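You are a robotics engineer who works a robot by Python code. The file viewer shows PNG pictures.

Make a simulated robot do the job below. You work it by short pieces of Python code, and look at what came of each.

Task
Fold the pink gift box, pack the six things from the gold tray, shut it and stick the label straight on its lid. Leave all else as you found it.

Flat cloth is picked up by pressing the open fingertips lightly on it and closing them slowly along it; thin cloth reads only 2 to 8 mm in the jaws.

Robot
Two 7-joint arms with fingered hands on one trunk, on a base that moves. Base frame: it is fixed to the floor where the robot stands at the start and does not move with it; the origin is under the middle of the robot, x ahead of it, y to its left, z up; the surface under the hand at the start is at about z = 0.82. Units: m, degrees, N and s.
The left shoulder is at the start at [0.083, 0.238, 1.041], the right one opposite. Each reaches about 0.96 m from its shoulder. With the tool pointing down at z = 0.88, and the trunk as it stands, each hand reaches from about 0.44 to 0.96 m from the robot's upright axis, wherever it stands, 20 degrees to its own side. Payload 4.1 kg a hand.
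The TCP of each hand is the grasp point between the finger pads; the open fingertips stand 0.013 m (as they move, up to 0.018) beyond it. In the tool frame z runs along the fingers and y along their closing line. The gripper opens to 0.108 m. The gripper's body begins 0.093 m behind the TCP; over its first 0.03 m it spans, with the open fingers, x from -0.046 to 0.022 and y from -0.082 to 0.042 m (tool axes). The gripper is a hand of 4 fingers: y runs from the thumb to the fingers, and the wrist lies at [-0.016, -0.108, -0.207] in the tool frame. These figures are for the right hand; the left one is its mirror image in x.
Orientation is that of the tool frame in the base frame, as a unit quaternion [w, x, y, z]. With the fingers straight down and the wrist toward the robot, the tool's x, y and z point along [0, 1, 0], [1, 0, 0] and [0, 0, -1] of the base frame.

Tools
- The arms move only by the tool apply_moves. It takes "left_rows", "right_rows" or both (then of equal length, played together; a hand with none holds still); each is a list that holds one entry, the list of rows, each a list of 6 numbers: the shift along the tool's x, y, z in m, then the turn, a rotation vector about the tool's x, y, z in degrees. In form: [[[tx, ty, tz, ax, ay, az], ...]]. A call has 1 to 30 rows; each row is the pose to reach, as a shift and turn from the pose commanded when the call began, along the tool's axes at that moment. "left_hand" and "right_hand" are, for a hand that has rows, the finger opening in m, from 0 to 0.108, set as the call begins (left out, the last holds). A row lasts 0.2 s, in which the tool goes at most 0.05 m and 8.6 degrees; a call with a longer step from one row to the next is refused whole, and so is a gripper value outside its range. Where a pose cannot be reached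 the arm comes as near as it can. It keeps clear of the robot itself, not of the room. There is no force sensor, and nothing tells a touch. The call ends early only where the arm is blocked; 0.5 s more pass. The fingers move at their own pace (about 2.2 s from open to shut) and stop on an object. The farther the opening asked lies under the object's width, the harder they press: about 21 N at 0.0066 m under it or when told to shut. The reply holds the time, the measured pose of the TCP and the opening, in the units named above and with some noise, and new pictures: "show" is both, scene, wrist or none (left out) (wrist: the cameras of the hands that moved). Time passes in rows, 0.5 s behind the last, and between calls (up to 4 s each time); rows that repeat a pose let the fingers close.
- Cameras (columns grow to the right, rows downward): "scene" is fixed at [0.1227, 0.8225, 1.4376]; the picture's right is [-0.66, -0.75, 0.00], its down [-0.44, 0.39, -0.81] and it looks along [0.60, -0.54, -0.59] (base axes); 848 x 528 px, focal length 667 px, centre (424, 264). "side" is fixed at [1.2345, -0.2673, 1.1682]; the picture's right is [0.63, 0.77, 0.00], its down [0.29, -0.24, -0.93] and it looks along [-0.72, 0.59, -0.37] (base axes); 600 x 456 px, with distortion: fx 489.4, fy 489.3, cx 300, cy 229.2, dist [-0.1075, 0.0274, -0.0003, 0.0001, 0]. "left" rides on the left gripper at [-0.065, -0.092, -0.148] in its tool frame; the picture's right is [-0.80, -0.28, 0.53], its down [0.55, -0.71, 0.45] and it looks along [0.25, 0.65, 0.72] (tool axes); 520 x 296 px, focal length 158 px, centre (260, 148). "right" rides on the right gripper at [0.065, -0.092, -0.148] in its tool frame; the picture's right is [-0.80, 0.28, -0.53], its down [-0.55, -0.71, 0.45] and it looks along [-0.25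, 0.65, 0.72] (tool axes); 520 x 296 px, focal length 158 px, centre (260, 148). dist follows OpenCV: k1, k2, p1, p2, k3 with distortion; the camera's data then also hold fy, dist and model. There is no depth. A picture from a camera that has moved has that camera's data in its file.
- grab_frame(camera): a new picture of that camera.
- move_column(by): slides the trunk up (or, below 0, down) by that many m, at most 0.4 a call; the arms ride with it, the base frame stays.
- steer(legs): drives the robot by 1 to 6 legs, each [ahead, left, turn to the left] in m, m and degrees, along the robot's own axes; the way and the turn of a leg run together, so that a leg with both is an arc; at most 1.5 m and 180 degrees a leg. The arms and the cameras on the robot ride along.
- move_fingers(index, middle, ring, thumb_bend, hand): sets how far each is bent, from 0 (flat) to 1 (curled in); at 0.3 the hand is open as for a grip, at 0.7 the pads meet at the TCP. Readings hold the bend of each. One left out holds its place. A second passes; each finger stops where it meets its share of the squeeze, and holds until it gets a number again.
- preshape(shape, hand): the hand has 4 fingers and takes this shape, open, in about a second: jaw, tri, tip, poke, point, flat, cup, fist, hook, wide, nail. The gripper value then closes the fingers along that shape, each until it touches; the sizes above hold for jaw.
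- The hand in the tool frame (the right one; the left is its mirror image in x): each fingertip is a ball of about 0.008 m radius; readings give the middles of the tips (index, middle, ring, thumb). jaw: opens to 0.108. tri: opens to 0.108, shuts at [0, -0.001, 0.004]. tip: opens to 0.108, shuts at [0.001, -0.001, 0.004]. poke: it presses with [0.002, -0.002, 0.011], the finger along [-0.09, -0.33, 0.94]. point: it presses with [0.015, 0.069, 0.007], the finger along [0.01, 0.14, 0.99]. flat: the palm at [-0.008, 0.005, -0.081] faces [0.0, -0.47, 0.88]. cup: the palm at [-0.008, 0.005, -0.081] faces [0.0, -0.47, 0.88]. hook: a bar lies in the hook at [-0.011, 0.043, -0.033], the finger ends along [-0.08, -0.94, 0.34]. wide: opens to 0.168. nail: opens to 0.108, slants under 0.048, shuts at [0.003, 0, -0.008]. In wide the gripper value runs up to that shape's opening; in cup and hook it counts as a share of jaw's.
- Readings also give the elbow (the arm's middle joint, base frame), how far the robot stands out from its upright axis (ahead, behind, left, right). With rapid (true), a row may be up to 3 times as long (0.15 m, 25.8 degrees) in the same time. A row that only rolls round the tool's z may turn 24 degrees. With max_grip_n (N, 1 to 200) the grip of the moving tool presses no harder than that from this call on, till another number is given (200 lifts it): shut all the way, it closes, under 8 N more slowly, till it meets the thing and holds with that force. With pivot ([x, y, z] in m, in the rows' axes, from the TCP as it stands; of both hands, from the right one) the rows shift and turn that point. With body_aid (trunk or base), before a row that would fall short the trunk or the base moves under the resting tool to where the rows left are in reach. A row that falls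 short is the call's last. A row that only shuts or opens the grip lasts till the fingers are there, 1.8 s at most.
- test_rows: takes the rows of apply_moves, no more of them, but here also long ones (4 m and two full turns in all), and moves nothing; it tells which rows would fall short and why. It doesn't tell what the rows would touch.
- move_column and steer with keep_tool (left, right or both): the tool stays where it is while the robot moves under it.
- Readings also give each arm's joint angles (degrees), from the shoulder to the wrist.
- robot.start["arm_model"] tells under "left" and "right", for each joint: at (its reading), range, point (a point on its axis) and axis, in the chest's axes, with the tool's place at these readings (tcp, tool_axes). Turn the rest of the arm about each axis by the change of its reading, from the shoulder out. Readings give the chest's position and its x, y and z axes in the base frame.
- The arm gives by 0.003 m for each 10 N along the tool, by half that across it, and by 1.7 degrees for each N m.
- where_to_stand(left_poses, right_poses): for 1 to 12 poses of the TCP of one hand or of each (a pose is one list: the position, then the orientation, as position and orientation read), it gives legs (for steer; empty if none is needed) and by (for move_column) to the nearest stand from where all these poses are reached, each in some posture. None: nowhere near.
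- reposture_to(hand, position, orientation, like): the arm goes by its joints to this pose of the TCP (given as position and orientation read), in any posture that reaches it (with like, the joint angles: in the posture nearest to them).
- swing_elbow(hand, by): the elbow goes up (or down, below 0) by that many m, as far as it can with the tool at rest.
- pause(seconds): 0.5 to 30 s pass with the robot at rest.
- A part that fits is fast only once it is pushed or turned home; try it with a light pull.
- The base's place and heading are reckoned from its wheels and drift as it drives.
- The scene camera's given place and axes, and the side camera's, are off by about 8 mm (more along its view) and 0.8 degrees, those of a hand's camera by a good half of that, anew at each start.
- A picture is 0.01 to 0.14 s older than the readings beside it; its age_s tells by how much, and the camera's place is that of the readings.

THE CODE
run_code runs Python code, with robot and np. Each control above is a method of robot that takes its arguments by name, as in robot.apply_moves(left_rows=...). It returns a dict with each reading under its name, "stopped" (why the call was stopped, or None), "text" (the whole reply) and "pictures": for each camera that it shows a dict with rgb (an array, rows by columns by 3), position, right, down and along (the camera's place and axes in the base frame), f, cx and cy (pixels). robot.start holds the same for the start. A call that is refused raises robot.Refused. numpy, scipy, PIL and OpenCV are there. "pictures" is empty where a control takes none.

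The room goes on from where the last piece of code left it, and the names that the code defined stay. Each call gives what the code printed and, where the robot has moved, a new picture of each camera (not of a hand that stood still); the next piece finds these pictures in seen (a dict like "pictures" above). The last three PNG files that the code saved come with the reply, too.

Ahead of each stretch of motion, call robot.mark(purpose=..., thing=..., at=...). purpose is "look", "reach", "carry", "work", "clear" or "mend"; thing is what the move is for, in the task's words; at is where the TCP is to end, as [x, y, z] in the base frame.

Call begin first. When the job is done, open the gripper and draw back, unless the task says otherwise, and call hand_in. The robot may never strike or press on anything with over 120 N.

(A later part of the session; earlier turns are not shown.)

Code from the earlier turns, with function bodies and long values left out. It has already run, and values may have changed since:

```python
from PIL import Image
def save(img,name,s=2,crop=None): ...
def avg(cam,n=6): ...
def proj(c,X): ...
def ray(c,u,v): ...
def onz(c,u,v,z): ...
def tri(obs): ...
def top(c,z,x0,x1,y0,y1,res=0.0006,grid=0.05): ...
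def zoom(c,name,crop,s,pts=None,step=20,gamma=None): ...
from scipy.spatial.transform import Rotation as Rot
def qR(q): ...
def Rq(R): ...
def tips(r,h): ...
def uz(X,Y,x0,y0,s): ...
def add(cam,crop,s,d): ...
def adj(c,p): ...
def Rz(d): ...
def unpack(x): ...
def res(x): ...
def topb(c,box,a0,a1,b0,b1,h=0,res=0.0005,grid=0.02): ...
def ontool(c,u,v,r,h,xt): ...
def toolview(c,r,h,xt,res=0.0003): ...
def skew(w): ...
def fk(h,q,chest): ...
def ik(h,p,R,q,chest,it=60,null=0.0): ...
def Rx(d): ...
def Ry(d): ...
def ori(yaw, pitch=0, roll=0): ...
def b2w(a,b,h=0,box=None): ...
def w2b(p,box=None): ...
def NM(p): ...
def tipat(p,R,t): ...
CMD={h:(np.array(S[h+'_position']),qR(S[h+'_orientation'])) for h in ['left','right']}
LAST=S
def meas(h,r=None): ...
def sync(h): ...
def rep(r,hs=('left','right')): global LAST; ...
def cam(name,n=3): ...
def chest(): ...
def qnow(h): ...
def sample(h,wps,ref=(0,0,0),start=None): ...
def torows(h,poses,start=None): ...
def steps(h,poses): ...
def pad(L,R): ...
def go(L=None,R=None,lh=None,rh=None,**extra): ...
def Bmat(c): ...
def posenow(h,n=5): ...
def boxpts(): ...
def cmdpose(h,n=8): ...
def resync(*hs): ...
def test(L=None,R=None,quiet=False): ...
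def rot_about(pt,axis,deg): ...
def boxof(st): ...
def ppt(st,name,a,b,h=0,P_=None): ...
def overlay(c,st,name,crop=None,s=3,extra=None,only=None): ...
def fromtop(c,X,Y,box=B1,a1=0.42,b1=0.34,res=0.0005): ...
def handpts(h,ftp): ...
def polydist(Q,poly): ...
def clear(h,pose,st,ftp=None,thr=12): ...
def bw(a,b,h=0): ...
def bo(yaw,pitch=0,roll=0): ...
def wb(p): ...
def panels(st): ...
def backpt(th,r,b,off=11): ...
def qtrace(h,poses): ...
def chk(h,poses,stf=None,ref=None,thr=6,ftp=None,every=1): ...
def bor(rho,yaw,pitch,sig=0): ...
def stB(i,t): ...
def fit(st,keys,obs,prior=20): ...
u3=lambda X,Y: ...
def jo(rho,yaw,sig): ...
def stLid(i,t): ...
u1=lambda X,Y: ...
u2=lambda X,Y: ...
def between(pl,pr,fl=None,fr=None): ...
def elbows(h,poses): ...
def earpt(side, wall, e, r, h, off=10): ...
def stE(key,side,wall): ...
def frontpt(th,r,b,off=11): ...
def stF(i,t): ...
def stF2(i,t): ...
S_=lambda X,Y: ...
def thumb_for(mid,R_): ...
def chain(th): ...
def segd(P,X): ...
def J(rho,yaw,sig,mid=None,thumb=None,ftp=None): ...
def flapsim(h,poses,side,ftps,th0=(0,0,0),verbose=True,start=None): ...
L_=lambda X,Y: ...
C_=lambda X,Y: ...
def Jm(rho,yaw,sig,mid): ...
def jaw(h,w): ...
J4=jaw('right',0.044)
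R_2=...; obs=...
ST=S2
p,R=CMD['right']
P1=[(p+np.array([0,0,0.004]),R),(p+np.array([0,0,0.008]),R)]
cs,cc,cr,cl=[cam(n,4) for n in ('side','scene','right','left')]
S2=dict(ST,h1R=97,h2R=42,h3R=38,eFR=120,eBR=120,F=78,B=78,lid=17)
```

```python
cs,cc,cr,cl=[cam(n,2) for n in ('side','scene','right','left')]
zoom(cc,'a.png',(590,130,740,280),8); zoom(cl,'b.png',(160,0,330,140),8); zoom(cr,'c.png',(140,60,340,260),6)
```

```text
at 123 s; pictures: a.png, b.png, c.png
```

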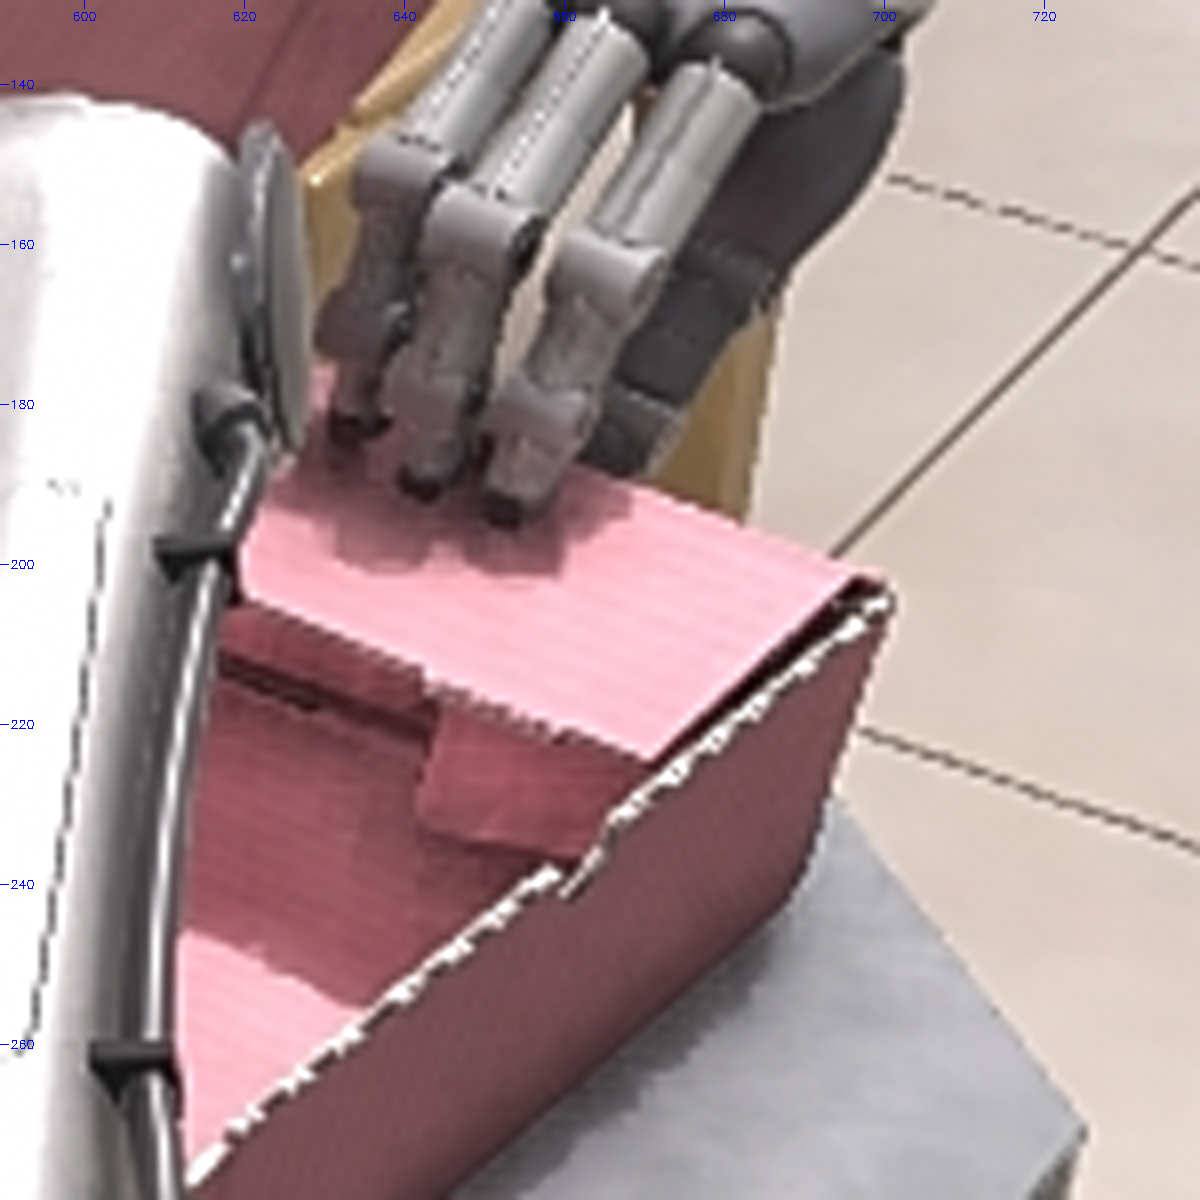

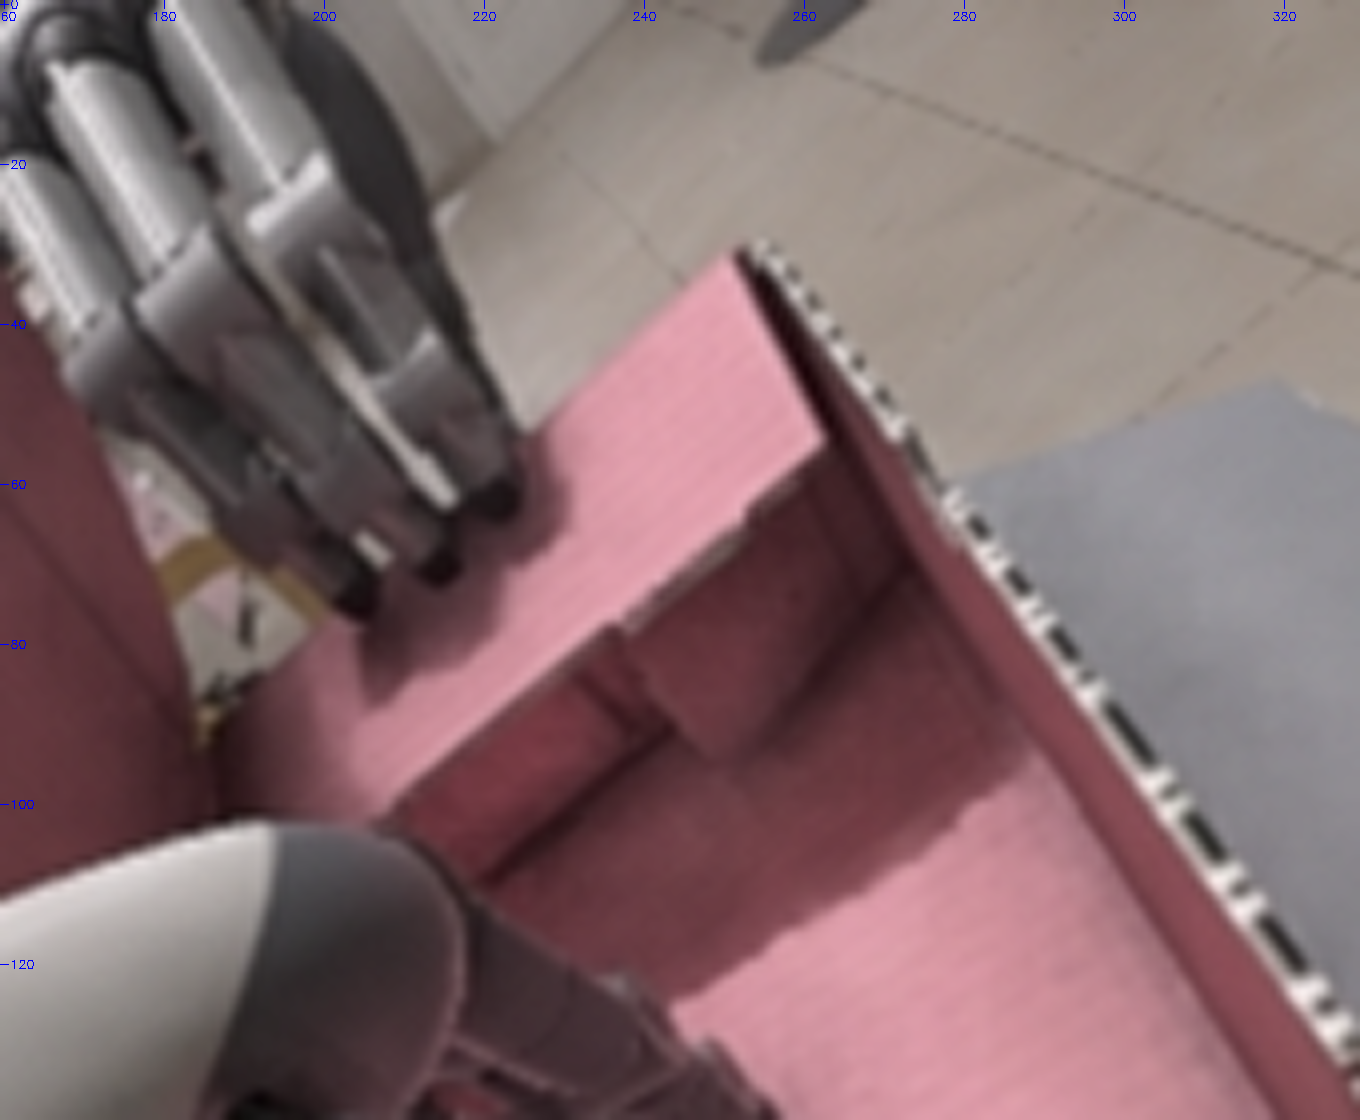

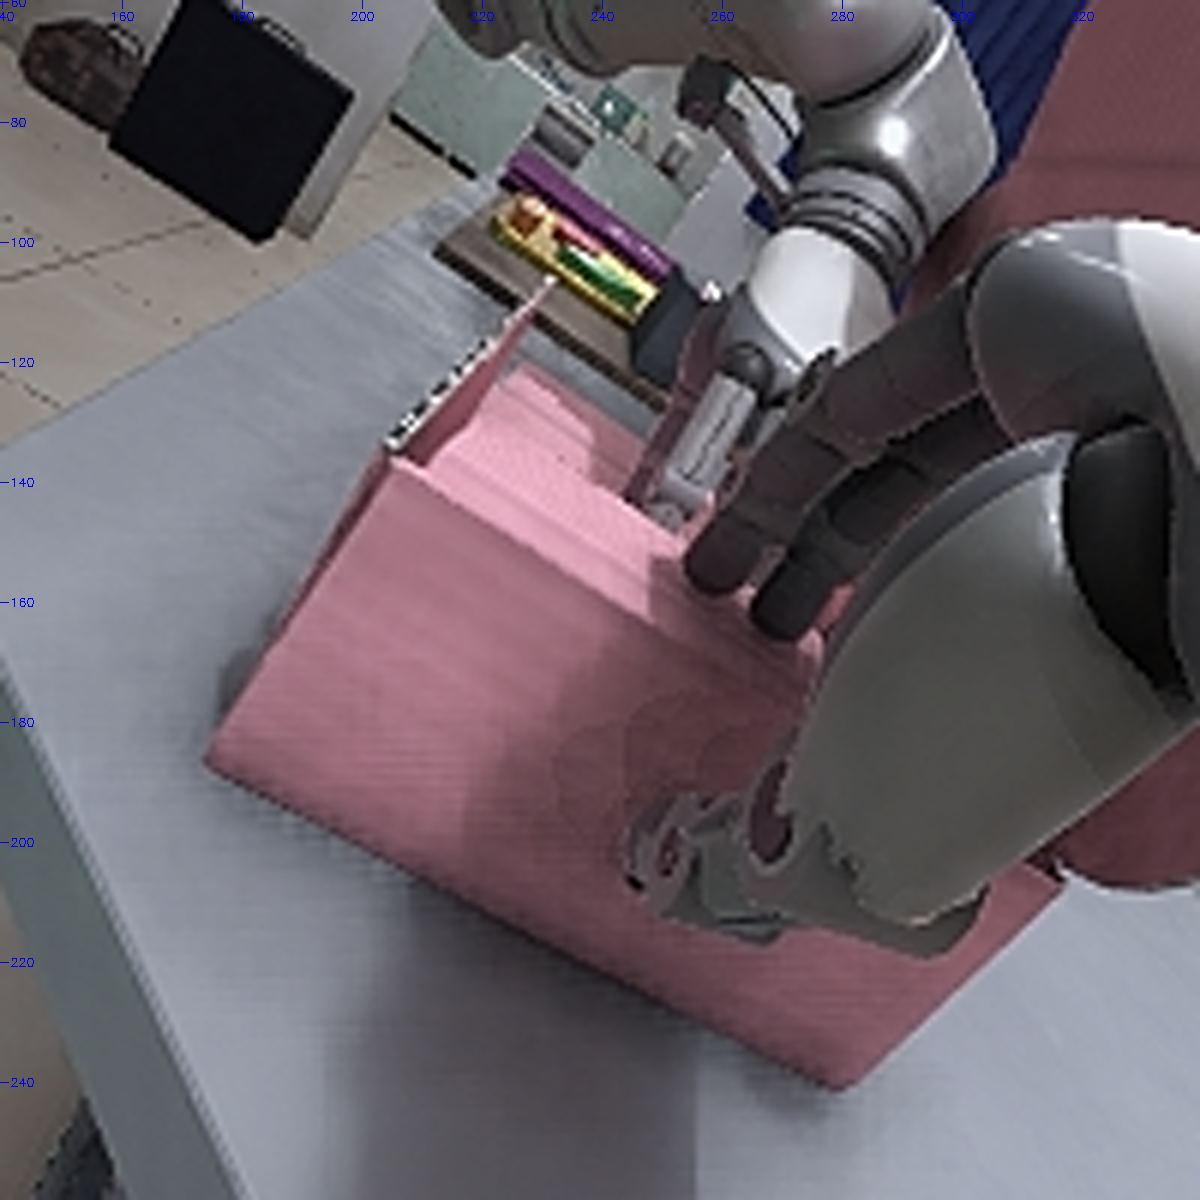

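```python
obs=[(cr,'oR',-80,-123,R_2(205,762),-3),(cr,'oR',80,-123,R_2(838,1092),-3),(cr,'oR',-80,-196,R_2(393,458),-3),(cr,'F',-152.6,-120,R_2(386,448),-3),(cr,'B',152,-120,R_2(1063,882),-3),
(cl,'iR',-73,-274,L_(826,440),-3),(cl,'iR',-76,-203,L_(730,255),-3),(cl,'F',-152.6,-120,L_(755,245),-1.5),(cl,'eFR',-84,-194,L_(715,765)),(cl,'eBR',84,-194,L_(640,735)),(cl,'F',-152.6,10.5,L_(972,525),-1.5),
(cc,'F',-152.6,-120,C_(885,600),-1.5),(cc,'iR',-73,-274,C_(652,760),-3),(cc,'iR',-76,-203,C_(852,576),-3),(cc,'eFR',-84,-194,C_(420,822)),(cc,'F',-152.6,10.5,C_(552,876),-1.5),(cc,'F',-152.6,-10.5,C_(610,822),-1.5),
(cs,'iL',73,274,(341,235))]
S2=fit(dict(ST,h1R=91,h2R=48,h3R=48,eFR=115,eBR=90,F=88,B=90),['x','y','psi','h1R','h2R','h3R','eFR','eBR','F','B'],obs,prior=3)
S2['lid']=20
overlay(cr,S2,'a.png',(140,60,340,260),6); overlay(cl,S2,'b.png',(160,0,330,140),8); overlay(cs,S2,'c.png',(0,60,360,380),4)
print(chain([S2['h1R'],S2['h2R'],S2['h3R']])+[-123,0]); print(np.round(w2b(tips(LAST,'right'),boxof(S2)),1))
g=robot.grab_frame(camera='right'); print([k for k in g.keys()]); print(g['text'][:900])
```

```text
{'x': 0.5886, 'y': 0.0419, 'psi': 3.9334, 'h1R': 89.8084, 'h2R': 71.559, 'h3R': 28.8608, 'eFR': 118.6808, 'eBR': 88.9958, 'F': 87.7907, 'B': 87.7471} res [-0.7 -1.4  0.7 -0.8  0.5  0.1  0.  -2.2  0.  -1.1 -0.1 -0.3 -0.6 -2.   0.4 -2.   0.1  0.4 -1.4  0.3 -3.7 -4.7  0.1 -0.8 -1.1  0.4 -0.2 -0.5 -1.
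 -0.3 -0.9 -1.3 -0.8 -0.4  1.  -1.8]
[[-123.       -1.    ]
 [-123.2441   71.9996]
 [-116.611    74.2361]
 [ -43.787    61.096 ]]
[[ -16.6  -95.8   86. ]
 [   3.2 -101.    84.1]
 [  19.2  -96.8   89.3]
 [  -3.9 -145.7   54.5]]
['stopped', 'text', 'taken', 'pictures']
taken
at 125 s; pictures: a.png, b.png, c.png
```

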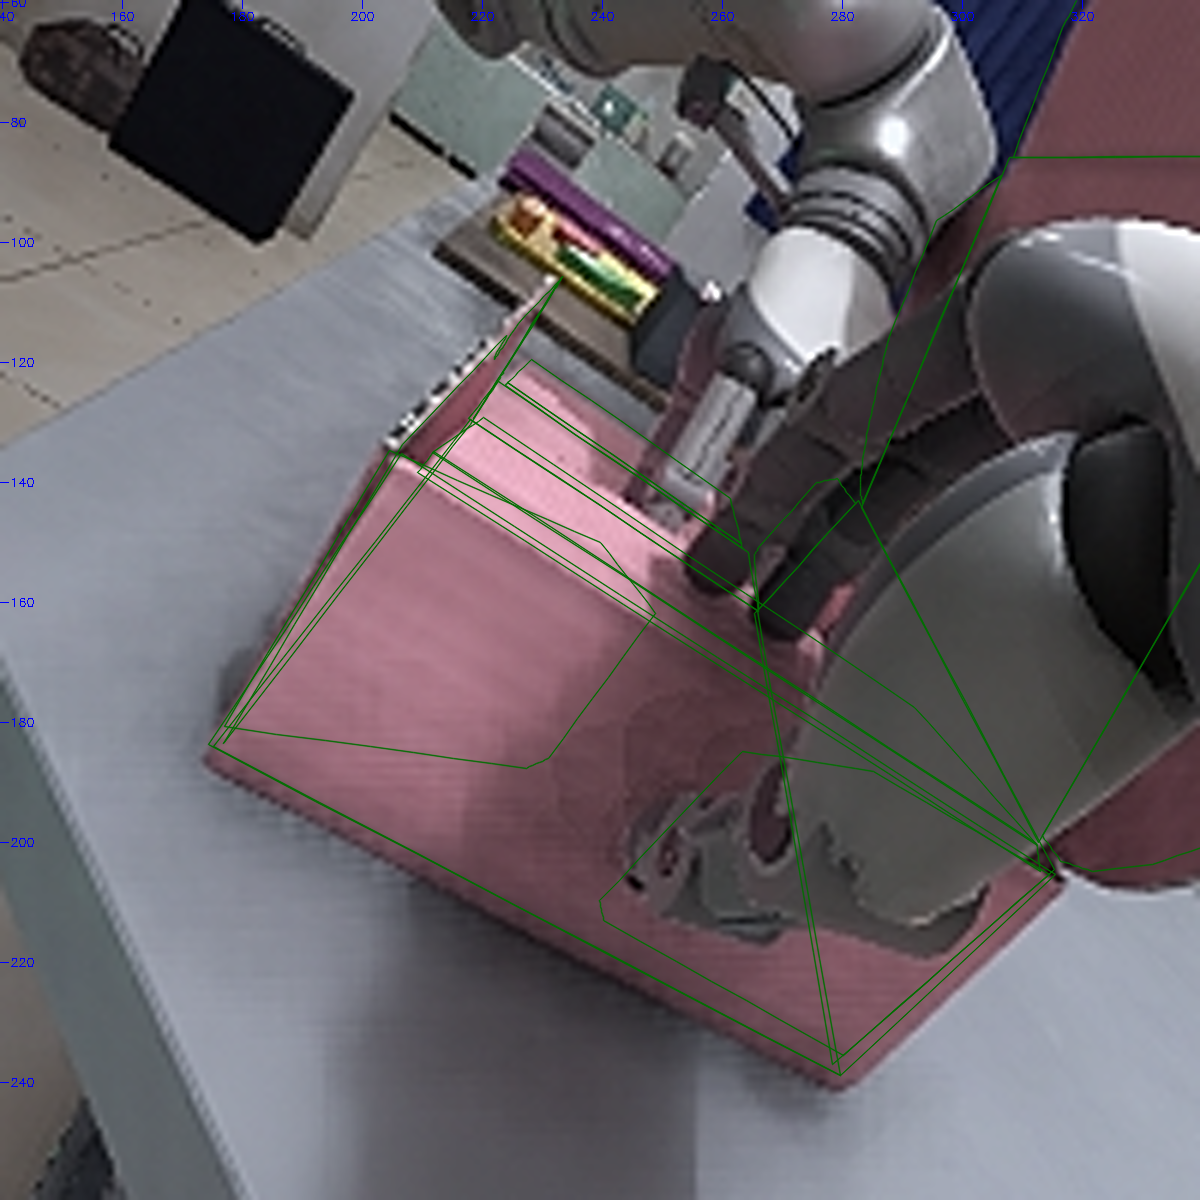

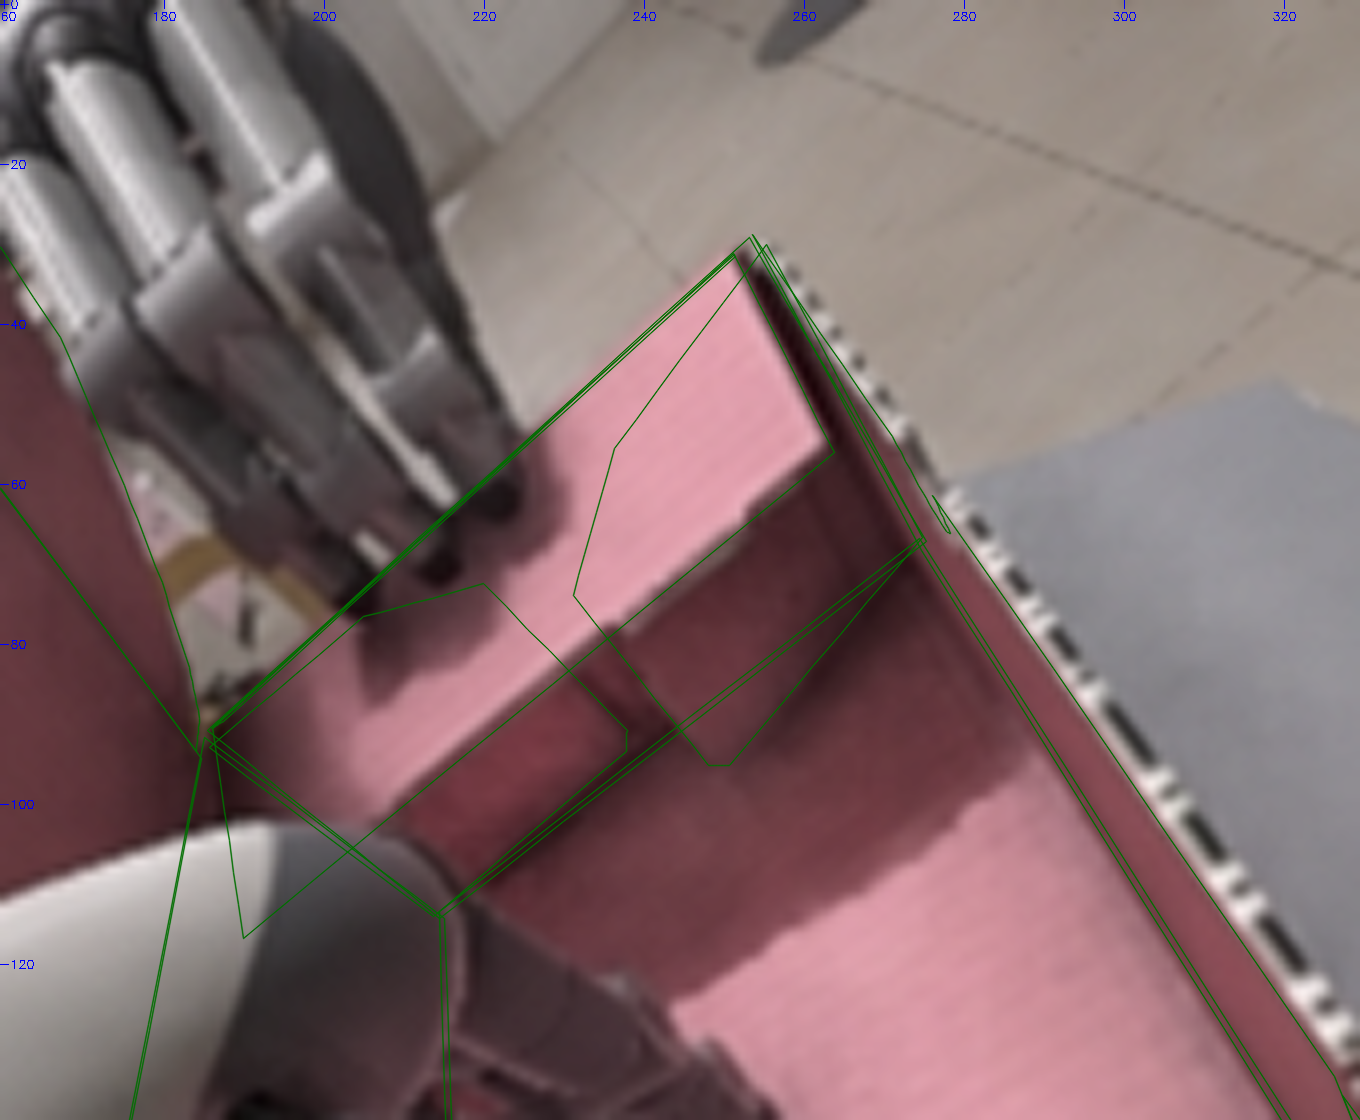

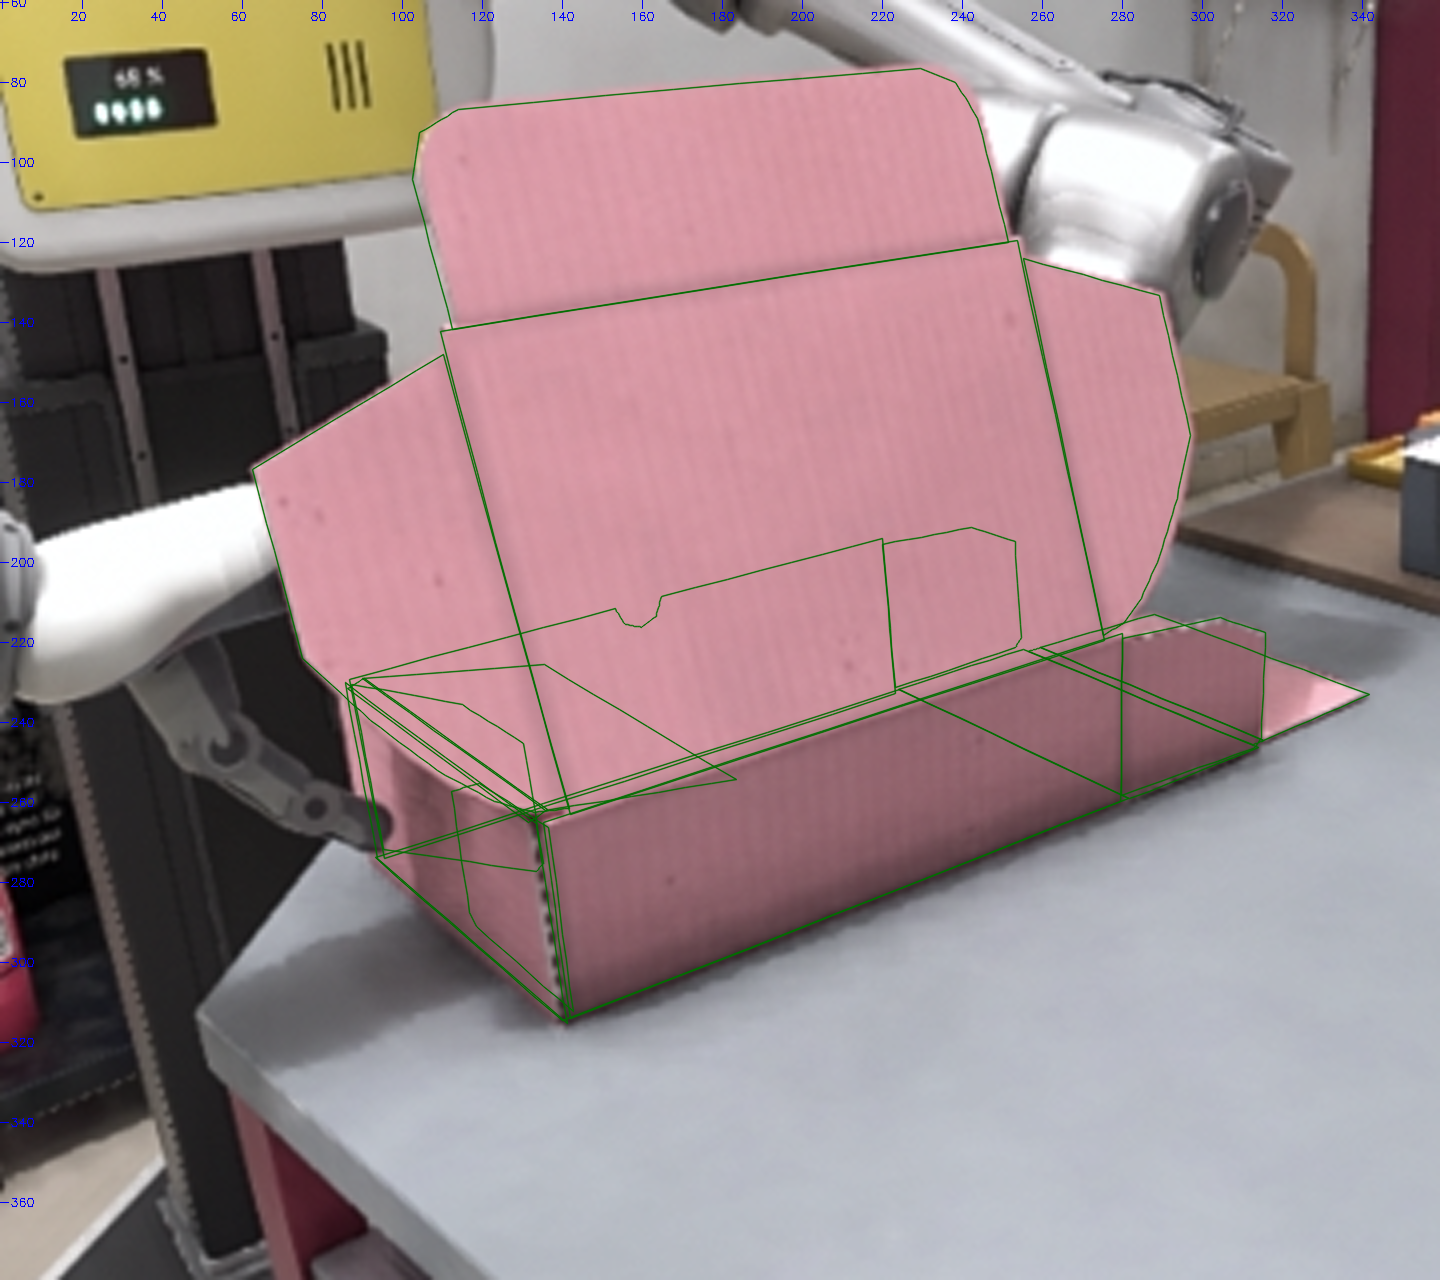

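```python
ST=dict(S2,h2R=55,h3R=45)
g=robot.grab_frame(camera='right')['pictures']['right']
Ct=np.array([[-0.80,0.28,-0.53],[-0.55,-0.71,0.45],[-0.25,0.65,0.72]]).T
Cw=np.array([g['right'],g['down'],g['along']]).T
U,_,Vt=np.linalg.svd(Cw@Ct.T); Rm=U@Vt; pm=np.array(g['position'])-Rm@np.array([0.065,-0.092,-0.148])
p,R=CMD['right']
print(np.round((pm-p)*1000,1),np.round(np.degrees(Rot.from_matrix(Rm@R.T).as_rotvec()),1))
print(np.round(wb(p+J4@R.T),1)); print(np.round(wb(pm+J4@Rm.T),1))
```

```text
[0.6 1.5 2.3] [ 0.5 -0.1 -0.3]
[[ -15.7  -97.3   76.2]
 [   2.8  -97.2   76. ]
 [  20.8  -99.6   79.9]
 [  -4.9 -148.6   45.9]]
[[ -15.   -95.9   78.6]
 [   3.5  -95.9   78.5]
 [  21.5  -98.4   82.4]
 [  -4.2 -147.1   48. ]]
at 127 s; pictures: none, as the robot has not moved
```

```python
p,R=CMD['right']; d=Rz(ST['psi'])@np.array([0,-0.002,0.0035])
P1=[(p+d*0.6,R),(p+d,R)]
robot.mark(purpose='mend',thing='right front ear of the pink gift box (free it)',at=[float(v) for v in P1[-1][0]])
r=go(None,P1)
cs,cc,cr,cl=[cam(n,2) for n in ('side','scene','right','left')]
overlay(cc,ST,'a.png',(590,130,740,280),8); overlay(cl,ST,'b.png',(160,0,330,140),8)
print(np.round(wb(tips(LAST,'right')),1))
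```

```text
t 128.6 stopped None chest [0.0034, -0.0006, 1.1861]
  right p [ 0.5906 -0.0832  0.8922] err mm [0.5 1.8 1.5] deg [ 0.3  0.1 -0.1] w 0.044 jaw [0.54, 0.55, 0.54, 0.54] q [33.6, 34.5, -20.0, 98.6, 104.5, -73.5, -55.0] elb [0.3134, -0.4201, 0.9433]
[[ -15.9  -97.2   81.7]
 [   3.7  -99.7   80.6]
 [  19.9  -99.5   84.1]
 [  -3.7 -149.5   51.1]]
at 132 s; pictures: scene, side, a.png, b.png
```

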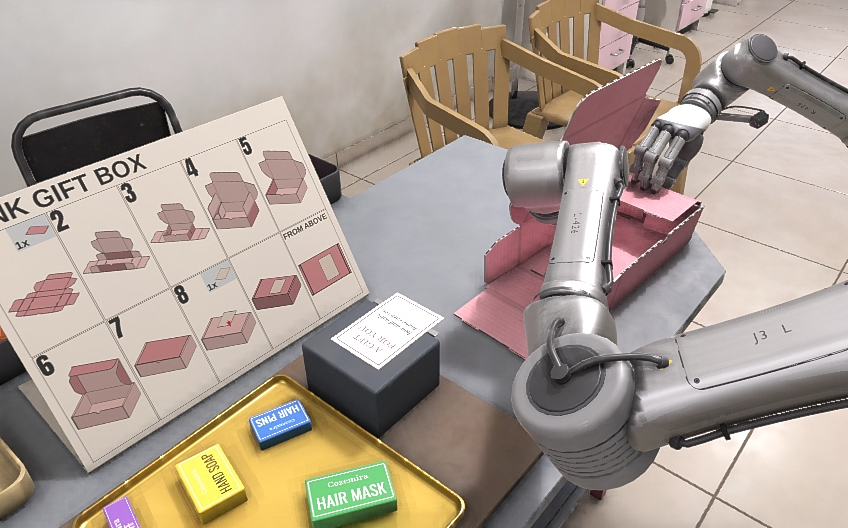

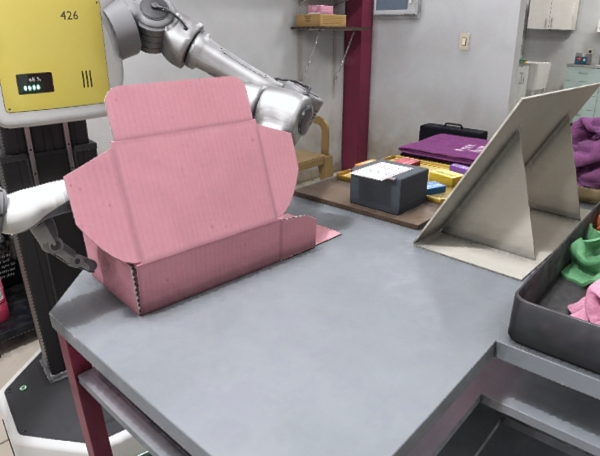

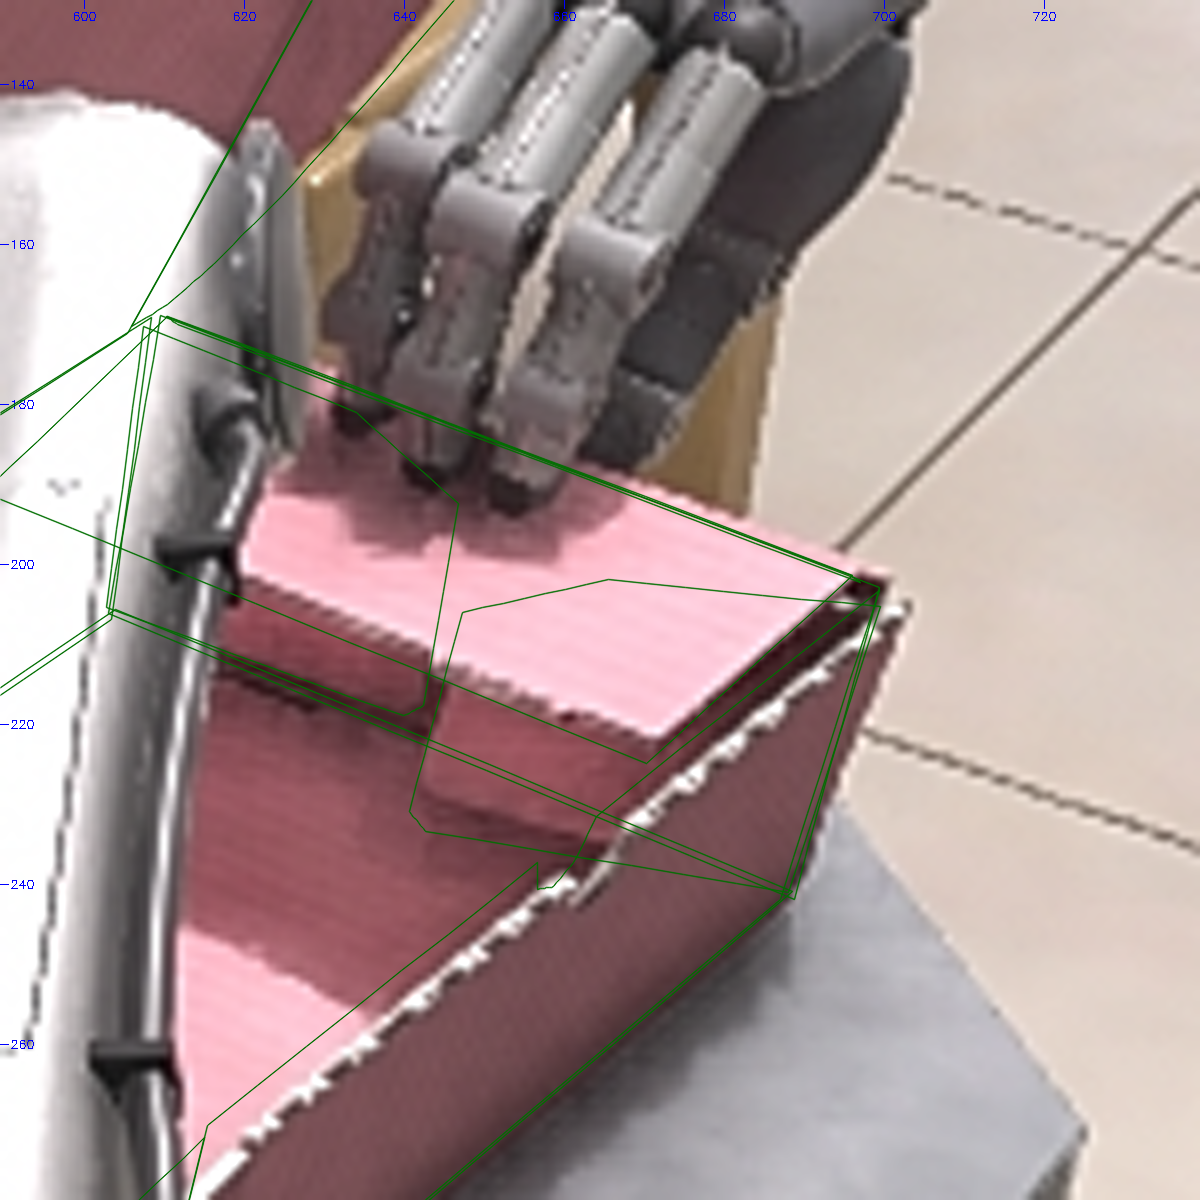

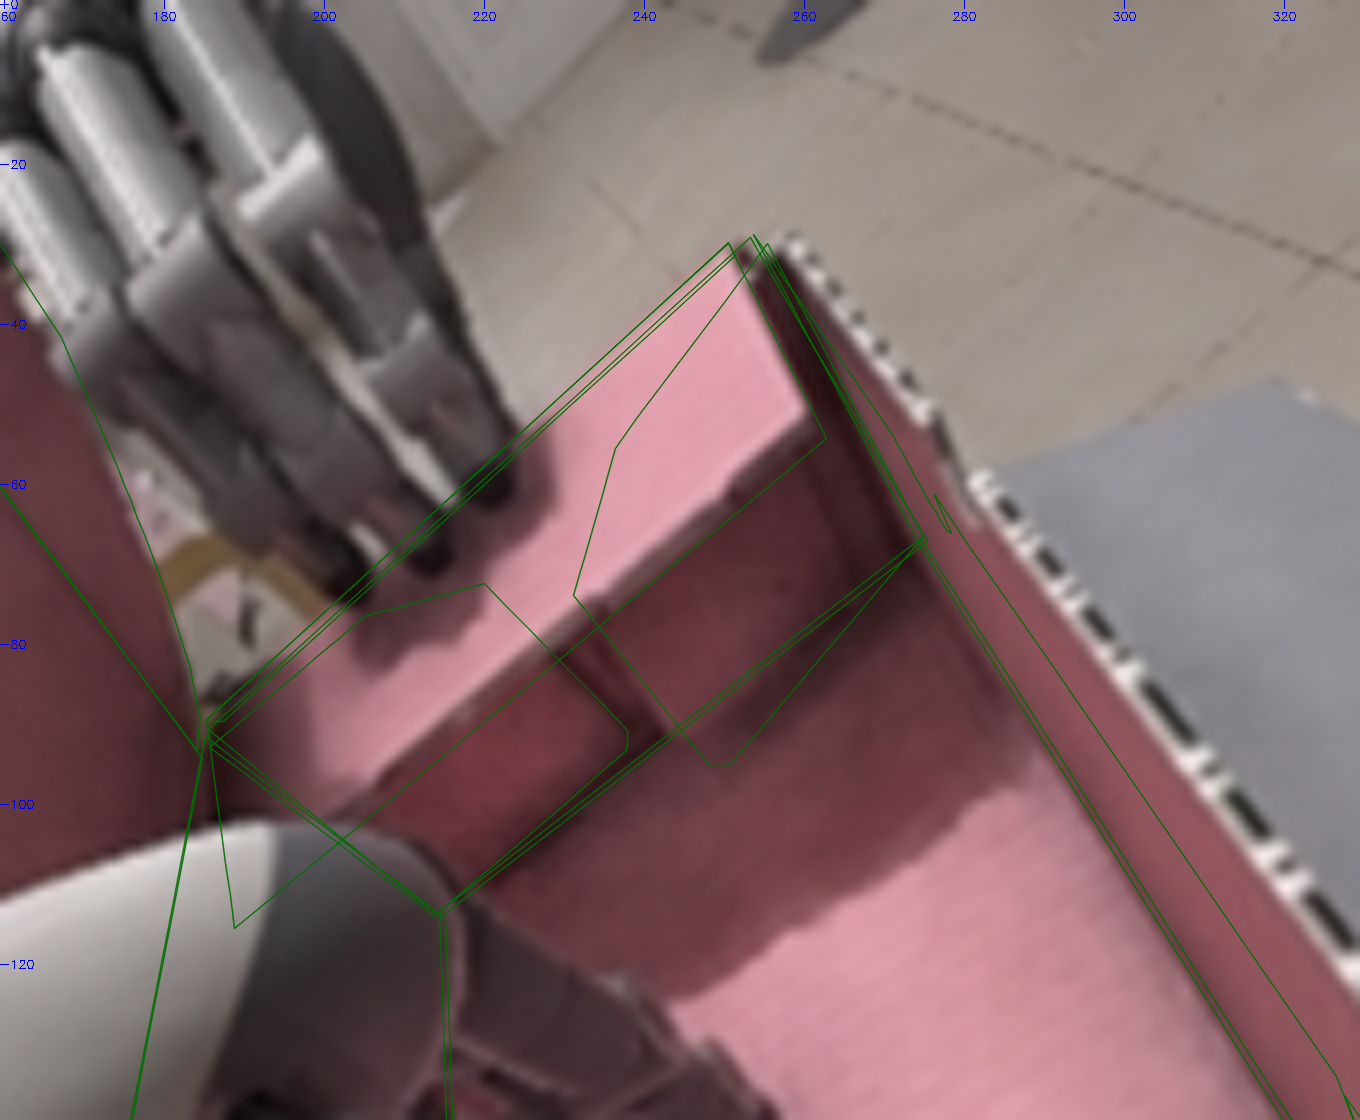

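```python
ims=[]
for k in range(4):
    c1=cam('left',3); c2=cam('scene',3)
    ims.append(np.vstack([zoom(c1,None,(205,25,285,115),5,gamma=0.6),zoom(c2,None,(625,180,705,250),5,gamma=0.7)]))
Image.fromarray(np.hstack(ims)).save('a.png')
```

```text
at 143 s; pictures: a.png
```

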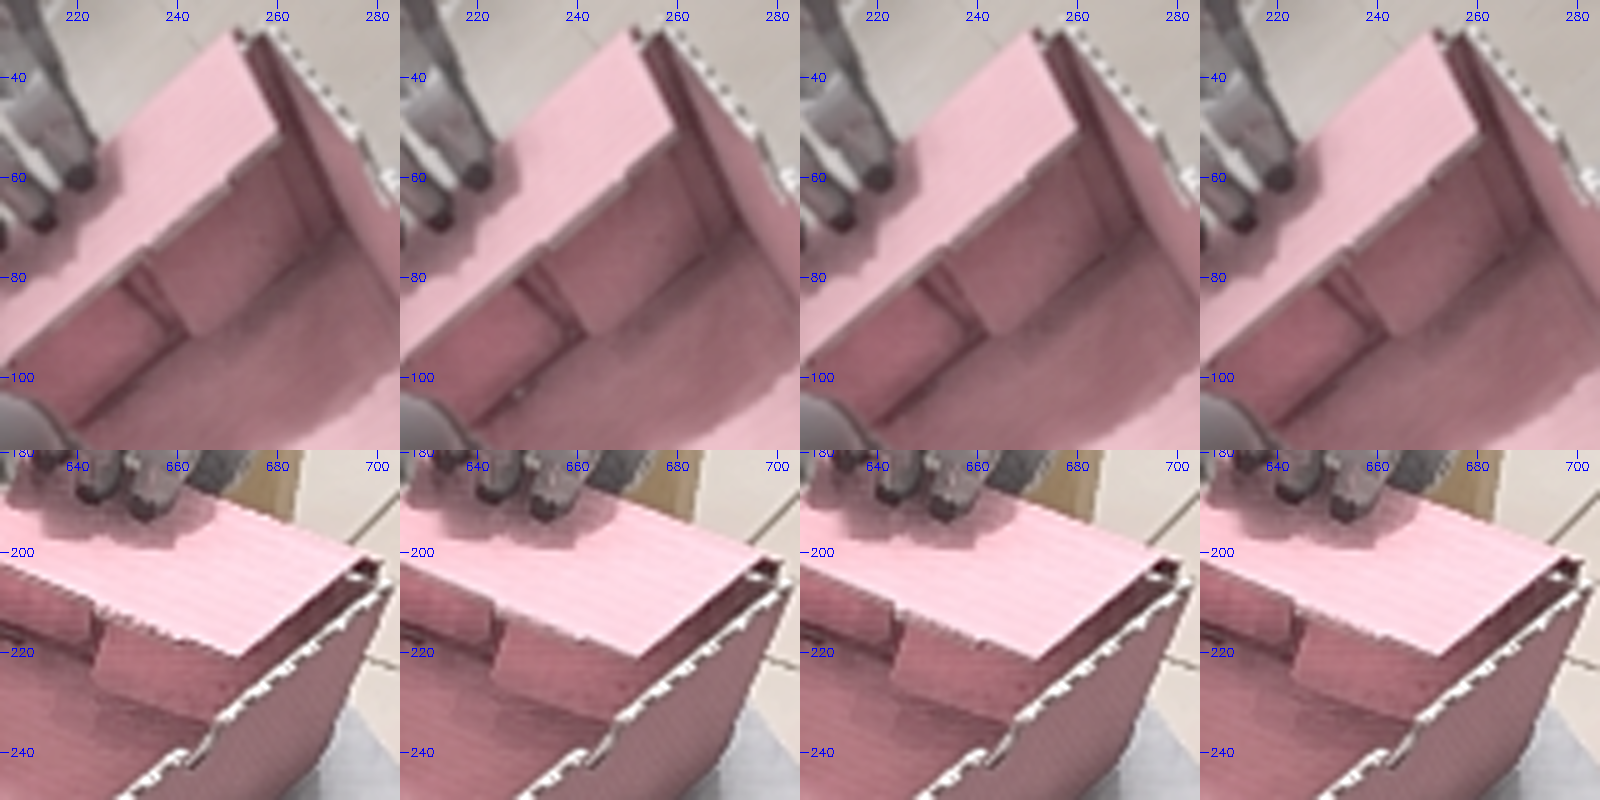

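```python
ST.update(F=84,eFR=110,h2R=50,h3R=44)
print('left now',clear('left',meas('left'),ST,thr=25)); print('right now',clear('right',meas('right'),ST,thr=25))
print(np.round(wb(CMD['left'][0]),1))
wps=[(bw(-14,90,55),bo(-78,3),2),(bw(-48,78,94),bo(-52,7),4),(bw(-76,62,86),bo(-22,10),4),(bw(-82,55,50),bo(0,10),4)]
P1=sample('left',wps)
ws=np.clip(0.108-0.049*0.2*np.arange(1,len(P1)+1),0.04,1)
Q=qtrace('left',P1)
for i,(ps,w) in enumerate(zip(P1,ws)):
    f=jaw('left',w); print(i,np.round(wb(ps[0]+f@ps[1].T))[[1,3]].astype(int).tolist(),clear('left',ps,ST,f,12),between(ps,CMD['right'],f,None),np.round(Q[i]).astype(int))
test(P1)
```

```text
left now index/table 3, middle/table 2, ring/table 8, thumb/table 2, index/base 0, middle/base -1, ring/base 5, thumb/base 13, palm/lid 14, ring/lid 22, palm/dL 11, wrist/dL -8, thumb/oL -1
right now palm/lid 25, ring/lid 23, palm/dR 4, ring/dR 10, index/eFR 9, middle/eFR 18, middle/eBR 22, ring/eBR 19, thumb/eBR 20, index/oR 18, middle/oR 16, ring/oR 17, thumb/oR 17, index/sR 12, middle/sR 9, ring/sR 10, thumb/sR 24, index/iR -3, middle/iR -4, ring/iR -1
[ 2.8 85.9  5.6]
0 [[13, 34, 32], [-8, 146, 30]] wrist/dL 5 111 [ 39  47 -41 114  77 -67 -20   0]
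1 [[7, 41, 54], [-19, 142, 50]]  116 [ 39  49 -39 118  75 -67 -14   0]
2 [[2, 48, 68], [-33, 135, 64]]  121 [ 37  50 -38 123  69 -66  -4   0]
3 [[-4, 52, 81], [-45, 126, 76]]  123 [ 35  50 -37 127  62 -67   6   0]
4 [[-12, 55, 90], [-56, 115, 84]]  126 [ 33  49 -37 131  55 -69  15   0]
5 [[-20, 58, 94], [-66, 105, 88]]  129 [ 32  47 -38 134  47 -72  24   0]
6 [[-29, 61, 93], [-74, 95, 87]] thumb/F 10 131 [ 30  45 -39 137  37 -76  32   0]
7 [[-36, 61, 92], [-85, 87, 85]] thumb/F 3 130 [ 28  42 -41 139  28 -82  40   0]
8 [[-42, 60, 89], [-94, 80, 82]] thumb/F 3 130 [ 28  38 -44 140  19 -88  46   0]
9 [[-46, 61, 87], [-100, 74, 79]] thumb/F 6 130 [ 27  35 -47 140  11 -94  52   0]
10 [[-49, 61, 82], [-104, 69, 74]] thumb/F 7 130 [ 27  32 -49 140   6 -98  55   0]
11 [[-51, 62, 73], [-106, 65, 65]] thumb/F 11 129 [  26   29  -51  138    0 -102   59    0]
12 [[-53, 63, 63], [-108, 60, 55]]  129 [  26   27  -53  136   -4 -105   62    0]
13 [[-54, 65, 51], [-109, 57, 43]]  129 [  25   25  -55  133   -9 -107   65    0]
left 14 [0.03  7.537]
every row is in reach
at 146 s; pictures: scene, side
```

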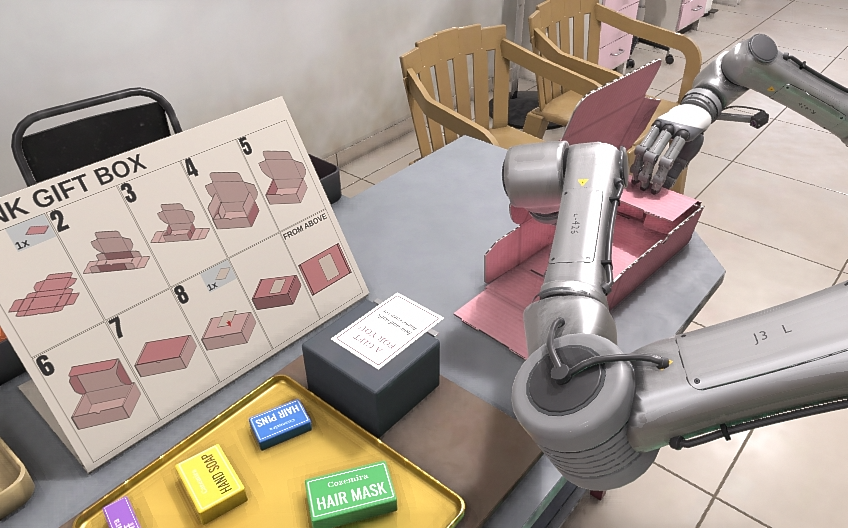

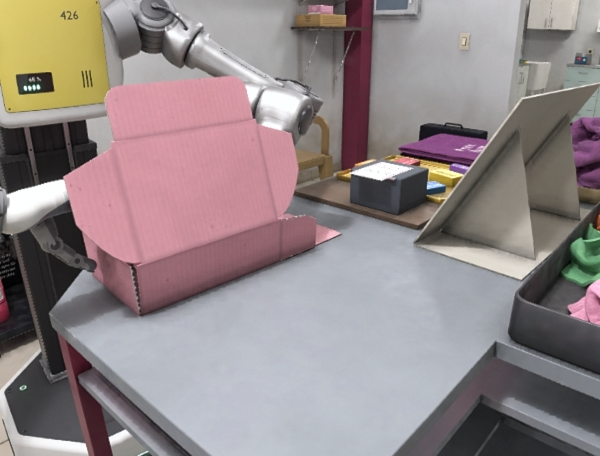

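```python
JL=jaw('left',0.108); rg=JL[2]
wps=[(bw(20,28,62),bo(-84,2),2),(bw(-30,18,100),bo(-80,5),2),(bw(-88,6,98),bo(-77,8),2),(bw(-104,0,68),bo(-75,10),2),(bw(-90.5,0,56),bo(-75,10),3)]
P1=sample('left',wps,ref=rg)
Q=qtrace('left',P1)
for i,ps in enumerate(P1):
    print(i,np.round(wb(ps[0]+JL@ps[1].T))[[0,2,3]].astype(int).tolist(),clear('left',ps,ST,JL,12),between(ps,CMD['right'],JL,None),np.round(Q[i]).astype(int))
print(clear('left',P1[-1],dict(ST,F=89),JL,12))
test(P1)
```

```text
0 [[-5, 24, 32], [31, 27, 37], [-2, 148, 31]] palm/lid 11, palm/dL 8, wrist/dL -3 106 [ 41  47 -41 112  79 -68 -24   0]
1 [[-16, 24, 58], [20, 28, 62], [-14, 148, 55]]  107 [ 41  49 -40 116  80 -69 -20   0]
2 [[-37, 19, 82], [-1, 25, 87], [-39, 143, 76]]  104 [ 40  50 -38 122  79 -69 -14   0]
3 [[-66, 11, 96], [-30, 18, 100], [-72, 135, 86]]  103 [ 37  51 -37 129  75 -68  -7   0]
4 [[-98, 4, 95], [-63, 12, 99], [-107, 127, 83]]  105 [ 34  52 -37 136  70 -67  -1   0]
5 [[-123, -3, 94], [-88, 6, 98], [-136, 120, 78]]  112 [ 30  51 -38 141  64 -66   3   0]
6 [[-134, -8, 80], [-99, 2, 84], [-149, 114, 62]] ring/F 10 114 [ 27  50 -39 142  59 -66   4   0]
7 [[-139, -10, 64], [-104, 0, 68], [-156, 111, 44]] ring/F 10 117 [ 24  49 -41 142  55 -64   4   0]
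8 [[-138, -10, 58], [-103, 0, 62], [-155, 111, 38]] ring/F 8 117 [ 23  49 -41 141  55 -64   3   0]
9 [[-134, -10, 53], [-99, 0, 58], [-151, 111, 33]] ring/F 4 115 [ 23  48 -41 140  55 -63   3   0]
10 [[-126, -10, 52], [-91, 0, 56], [-142, 111, 32]] ring/F -5 110 [ 24  48 -41 139  56 -63   2   0]
ring/F 1
left 11 [0.035 2.5  ]
every row is in reach
at 148 s; pictures: scene, side
```

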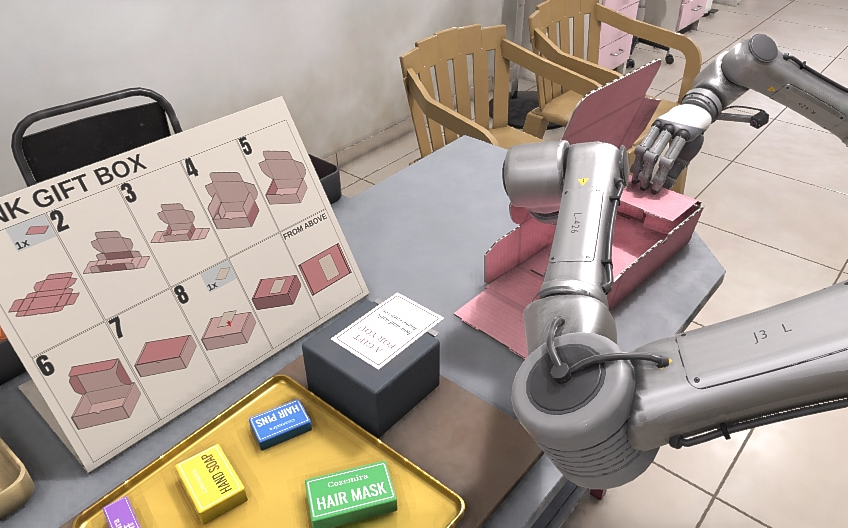

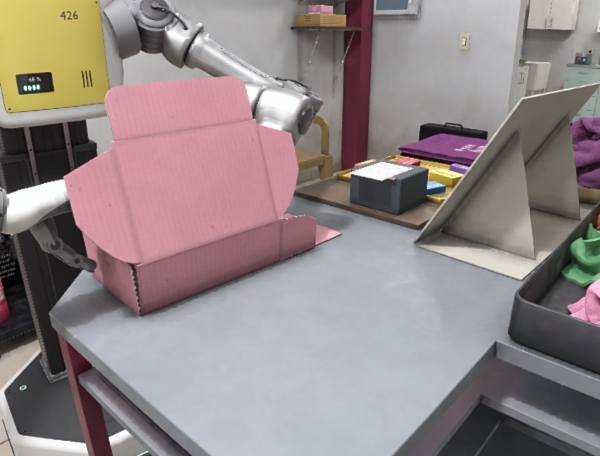

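```python
wps=[(bw(12,26,62),bo(-85,2),2),(bw(-35,12,104),bo(-84,4),2),(bw(-88,-4,101),bo(-83,7),2),(bw(-102,-15,70),bo(-82,10),2),(bw(-89.5,-17,56),bo(-82,10),3)]
P1=sample('left',wps,ref=rg)
print(np.round(qtrace('left',P1)[:,3]))
if test(P1):
    robot.mark(purpose='mend',thing='front wall of the pink gift box (hold it upright)',at=[float(v) for v in P1[-1][0]])
    r=go(P1,None)
    cs,cc,cr,cl=[cam(n,2) for n in ('side','scene','right','left')]
    S2=dict(ST,F=90,eFR=90)
    overlay(cc,S2,'a.png',(590,130,740,280),8); overlay(cl,S2,'b.png',None,3); overlay(cr,S2,'c.png',(140,60,340,260),6)
```

```text
[113. 117. 123. 128. 134. 138. 139. 138. 137. 137. 135.]
left 11 [0.034 1.581]
every row is in reach
t 152.9 stopped None chest [0.0046, 0.0006, 1.1866]
  left p [0.4611 0.072  0.8686] err mm [ 0.6 -0.2  0.3] deg [-0.  -0.2 -0. ] w 0.1076 jaw [0.3, 0.3, 0.3, 0.3] q [28.4, 47.7, -41.9, 136.0, 62.9, -62.5, -5.3] elb [0.2643, 0.4922, 0.9664]
at 153 s; pictures: scene, left, side, a.png, b.png, c.png
```

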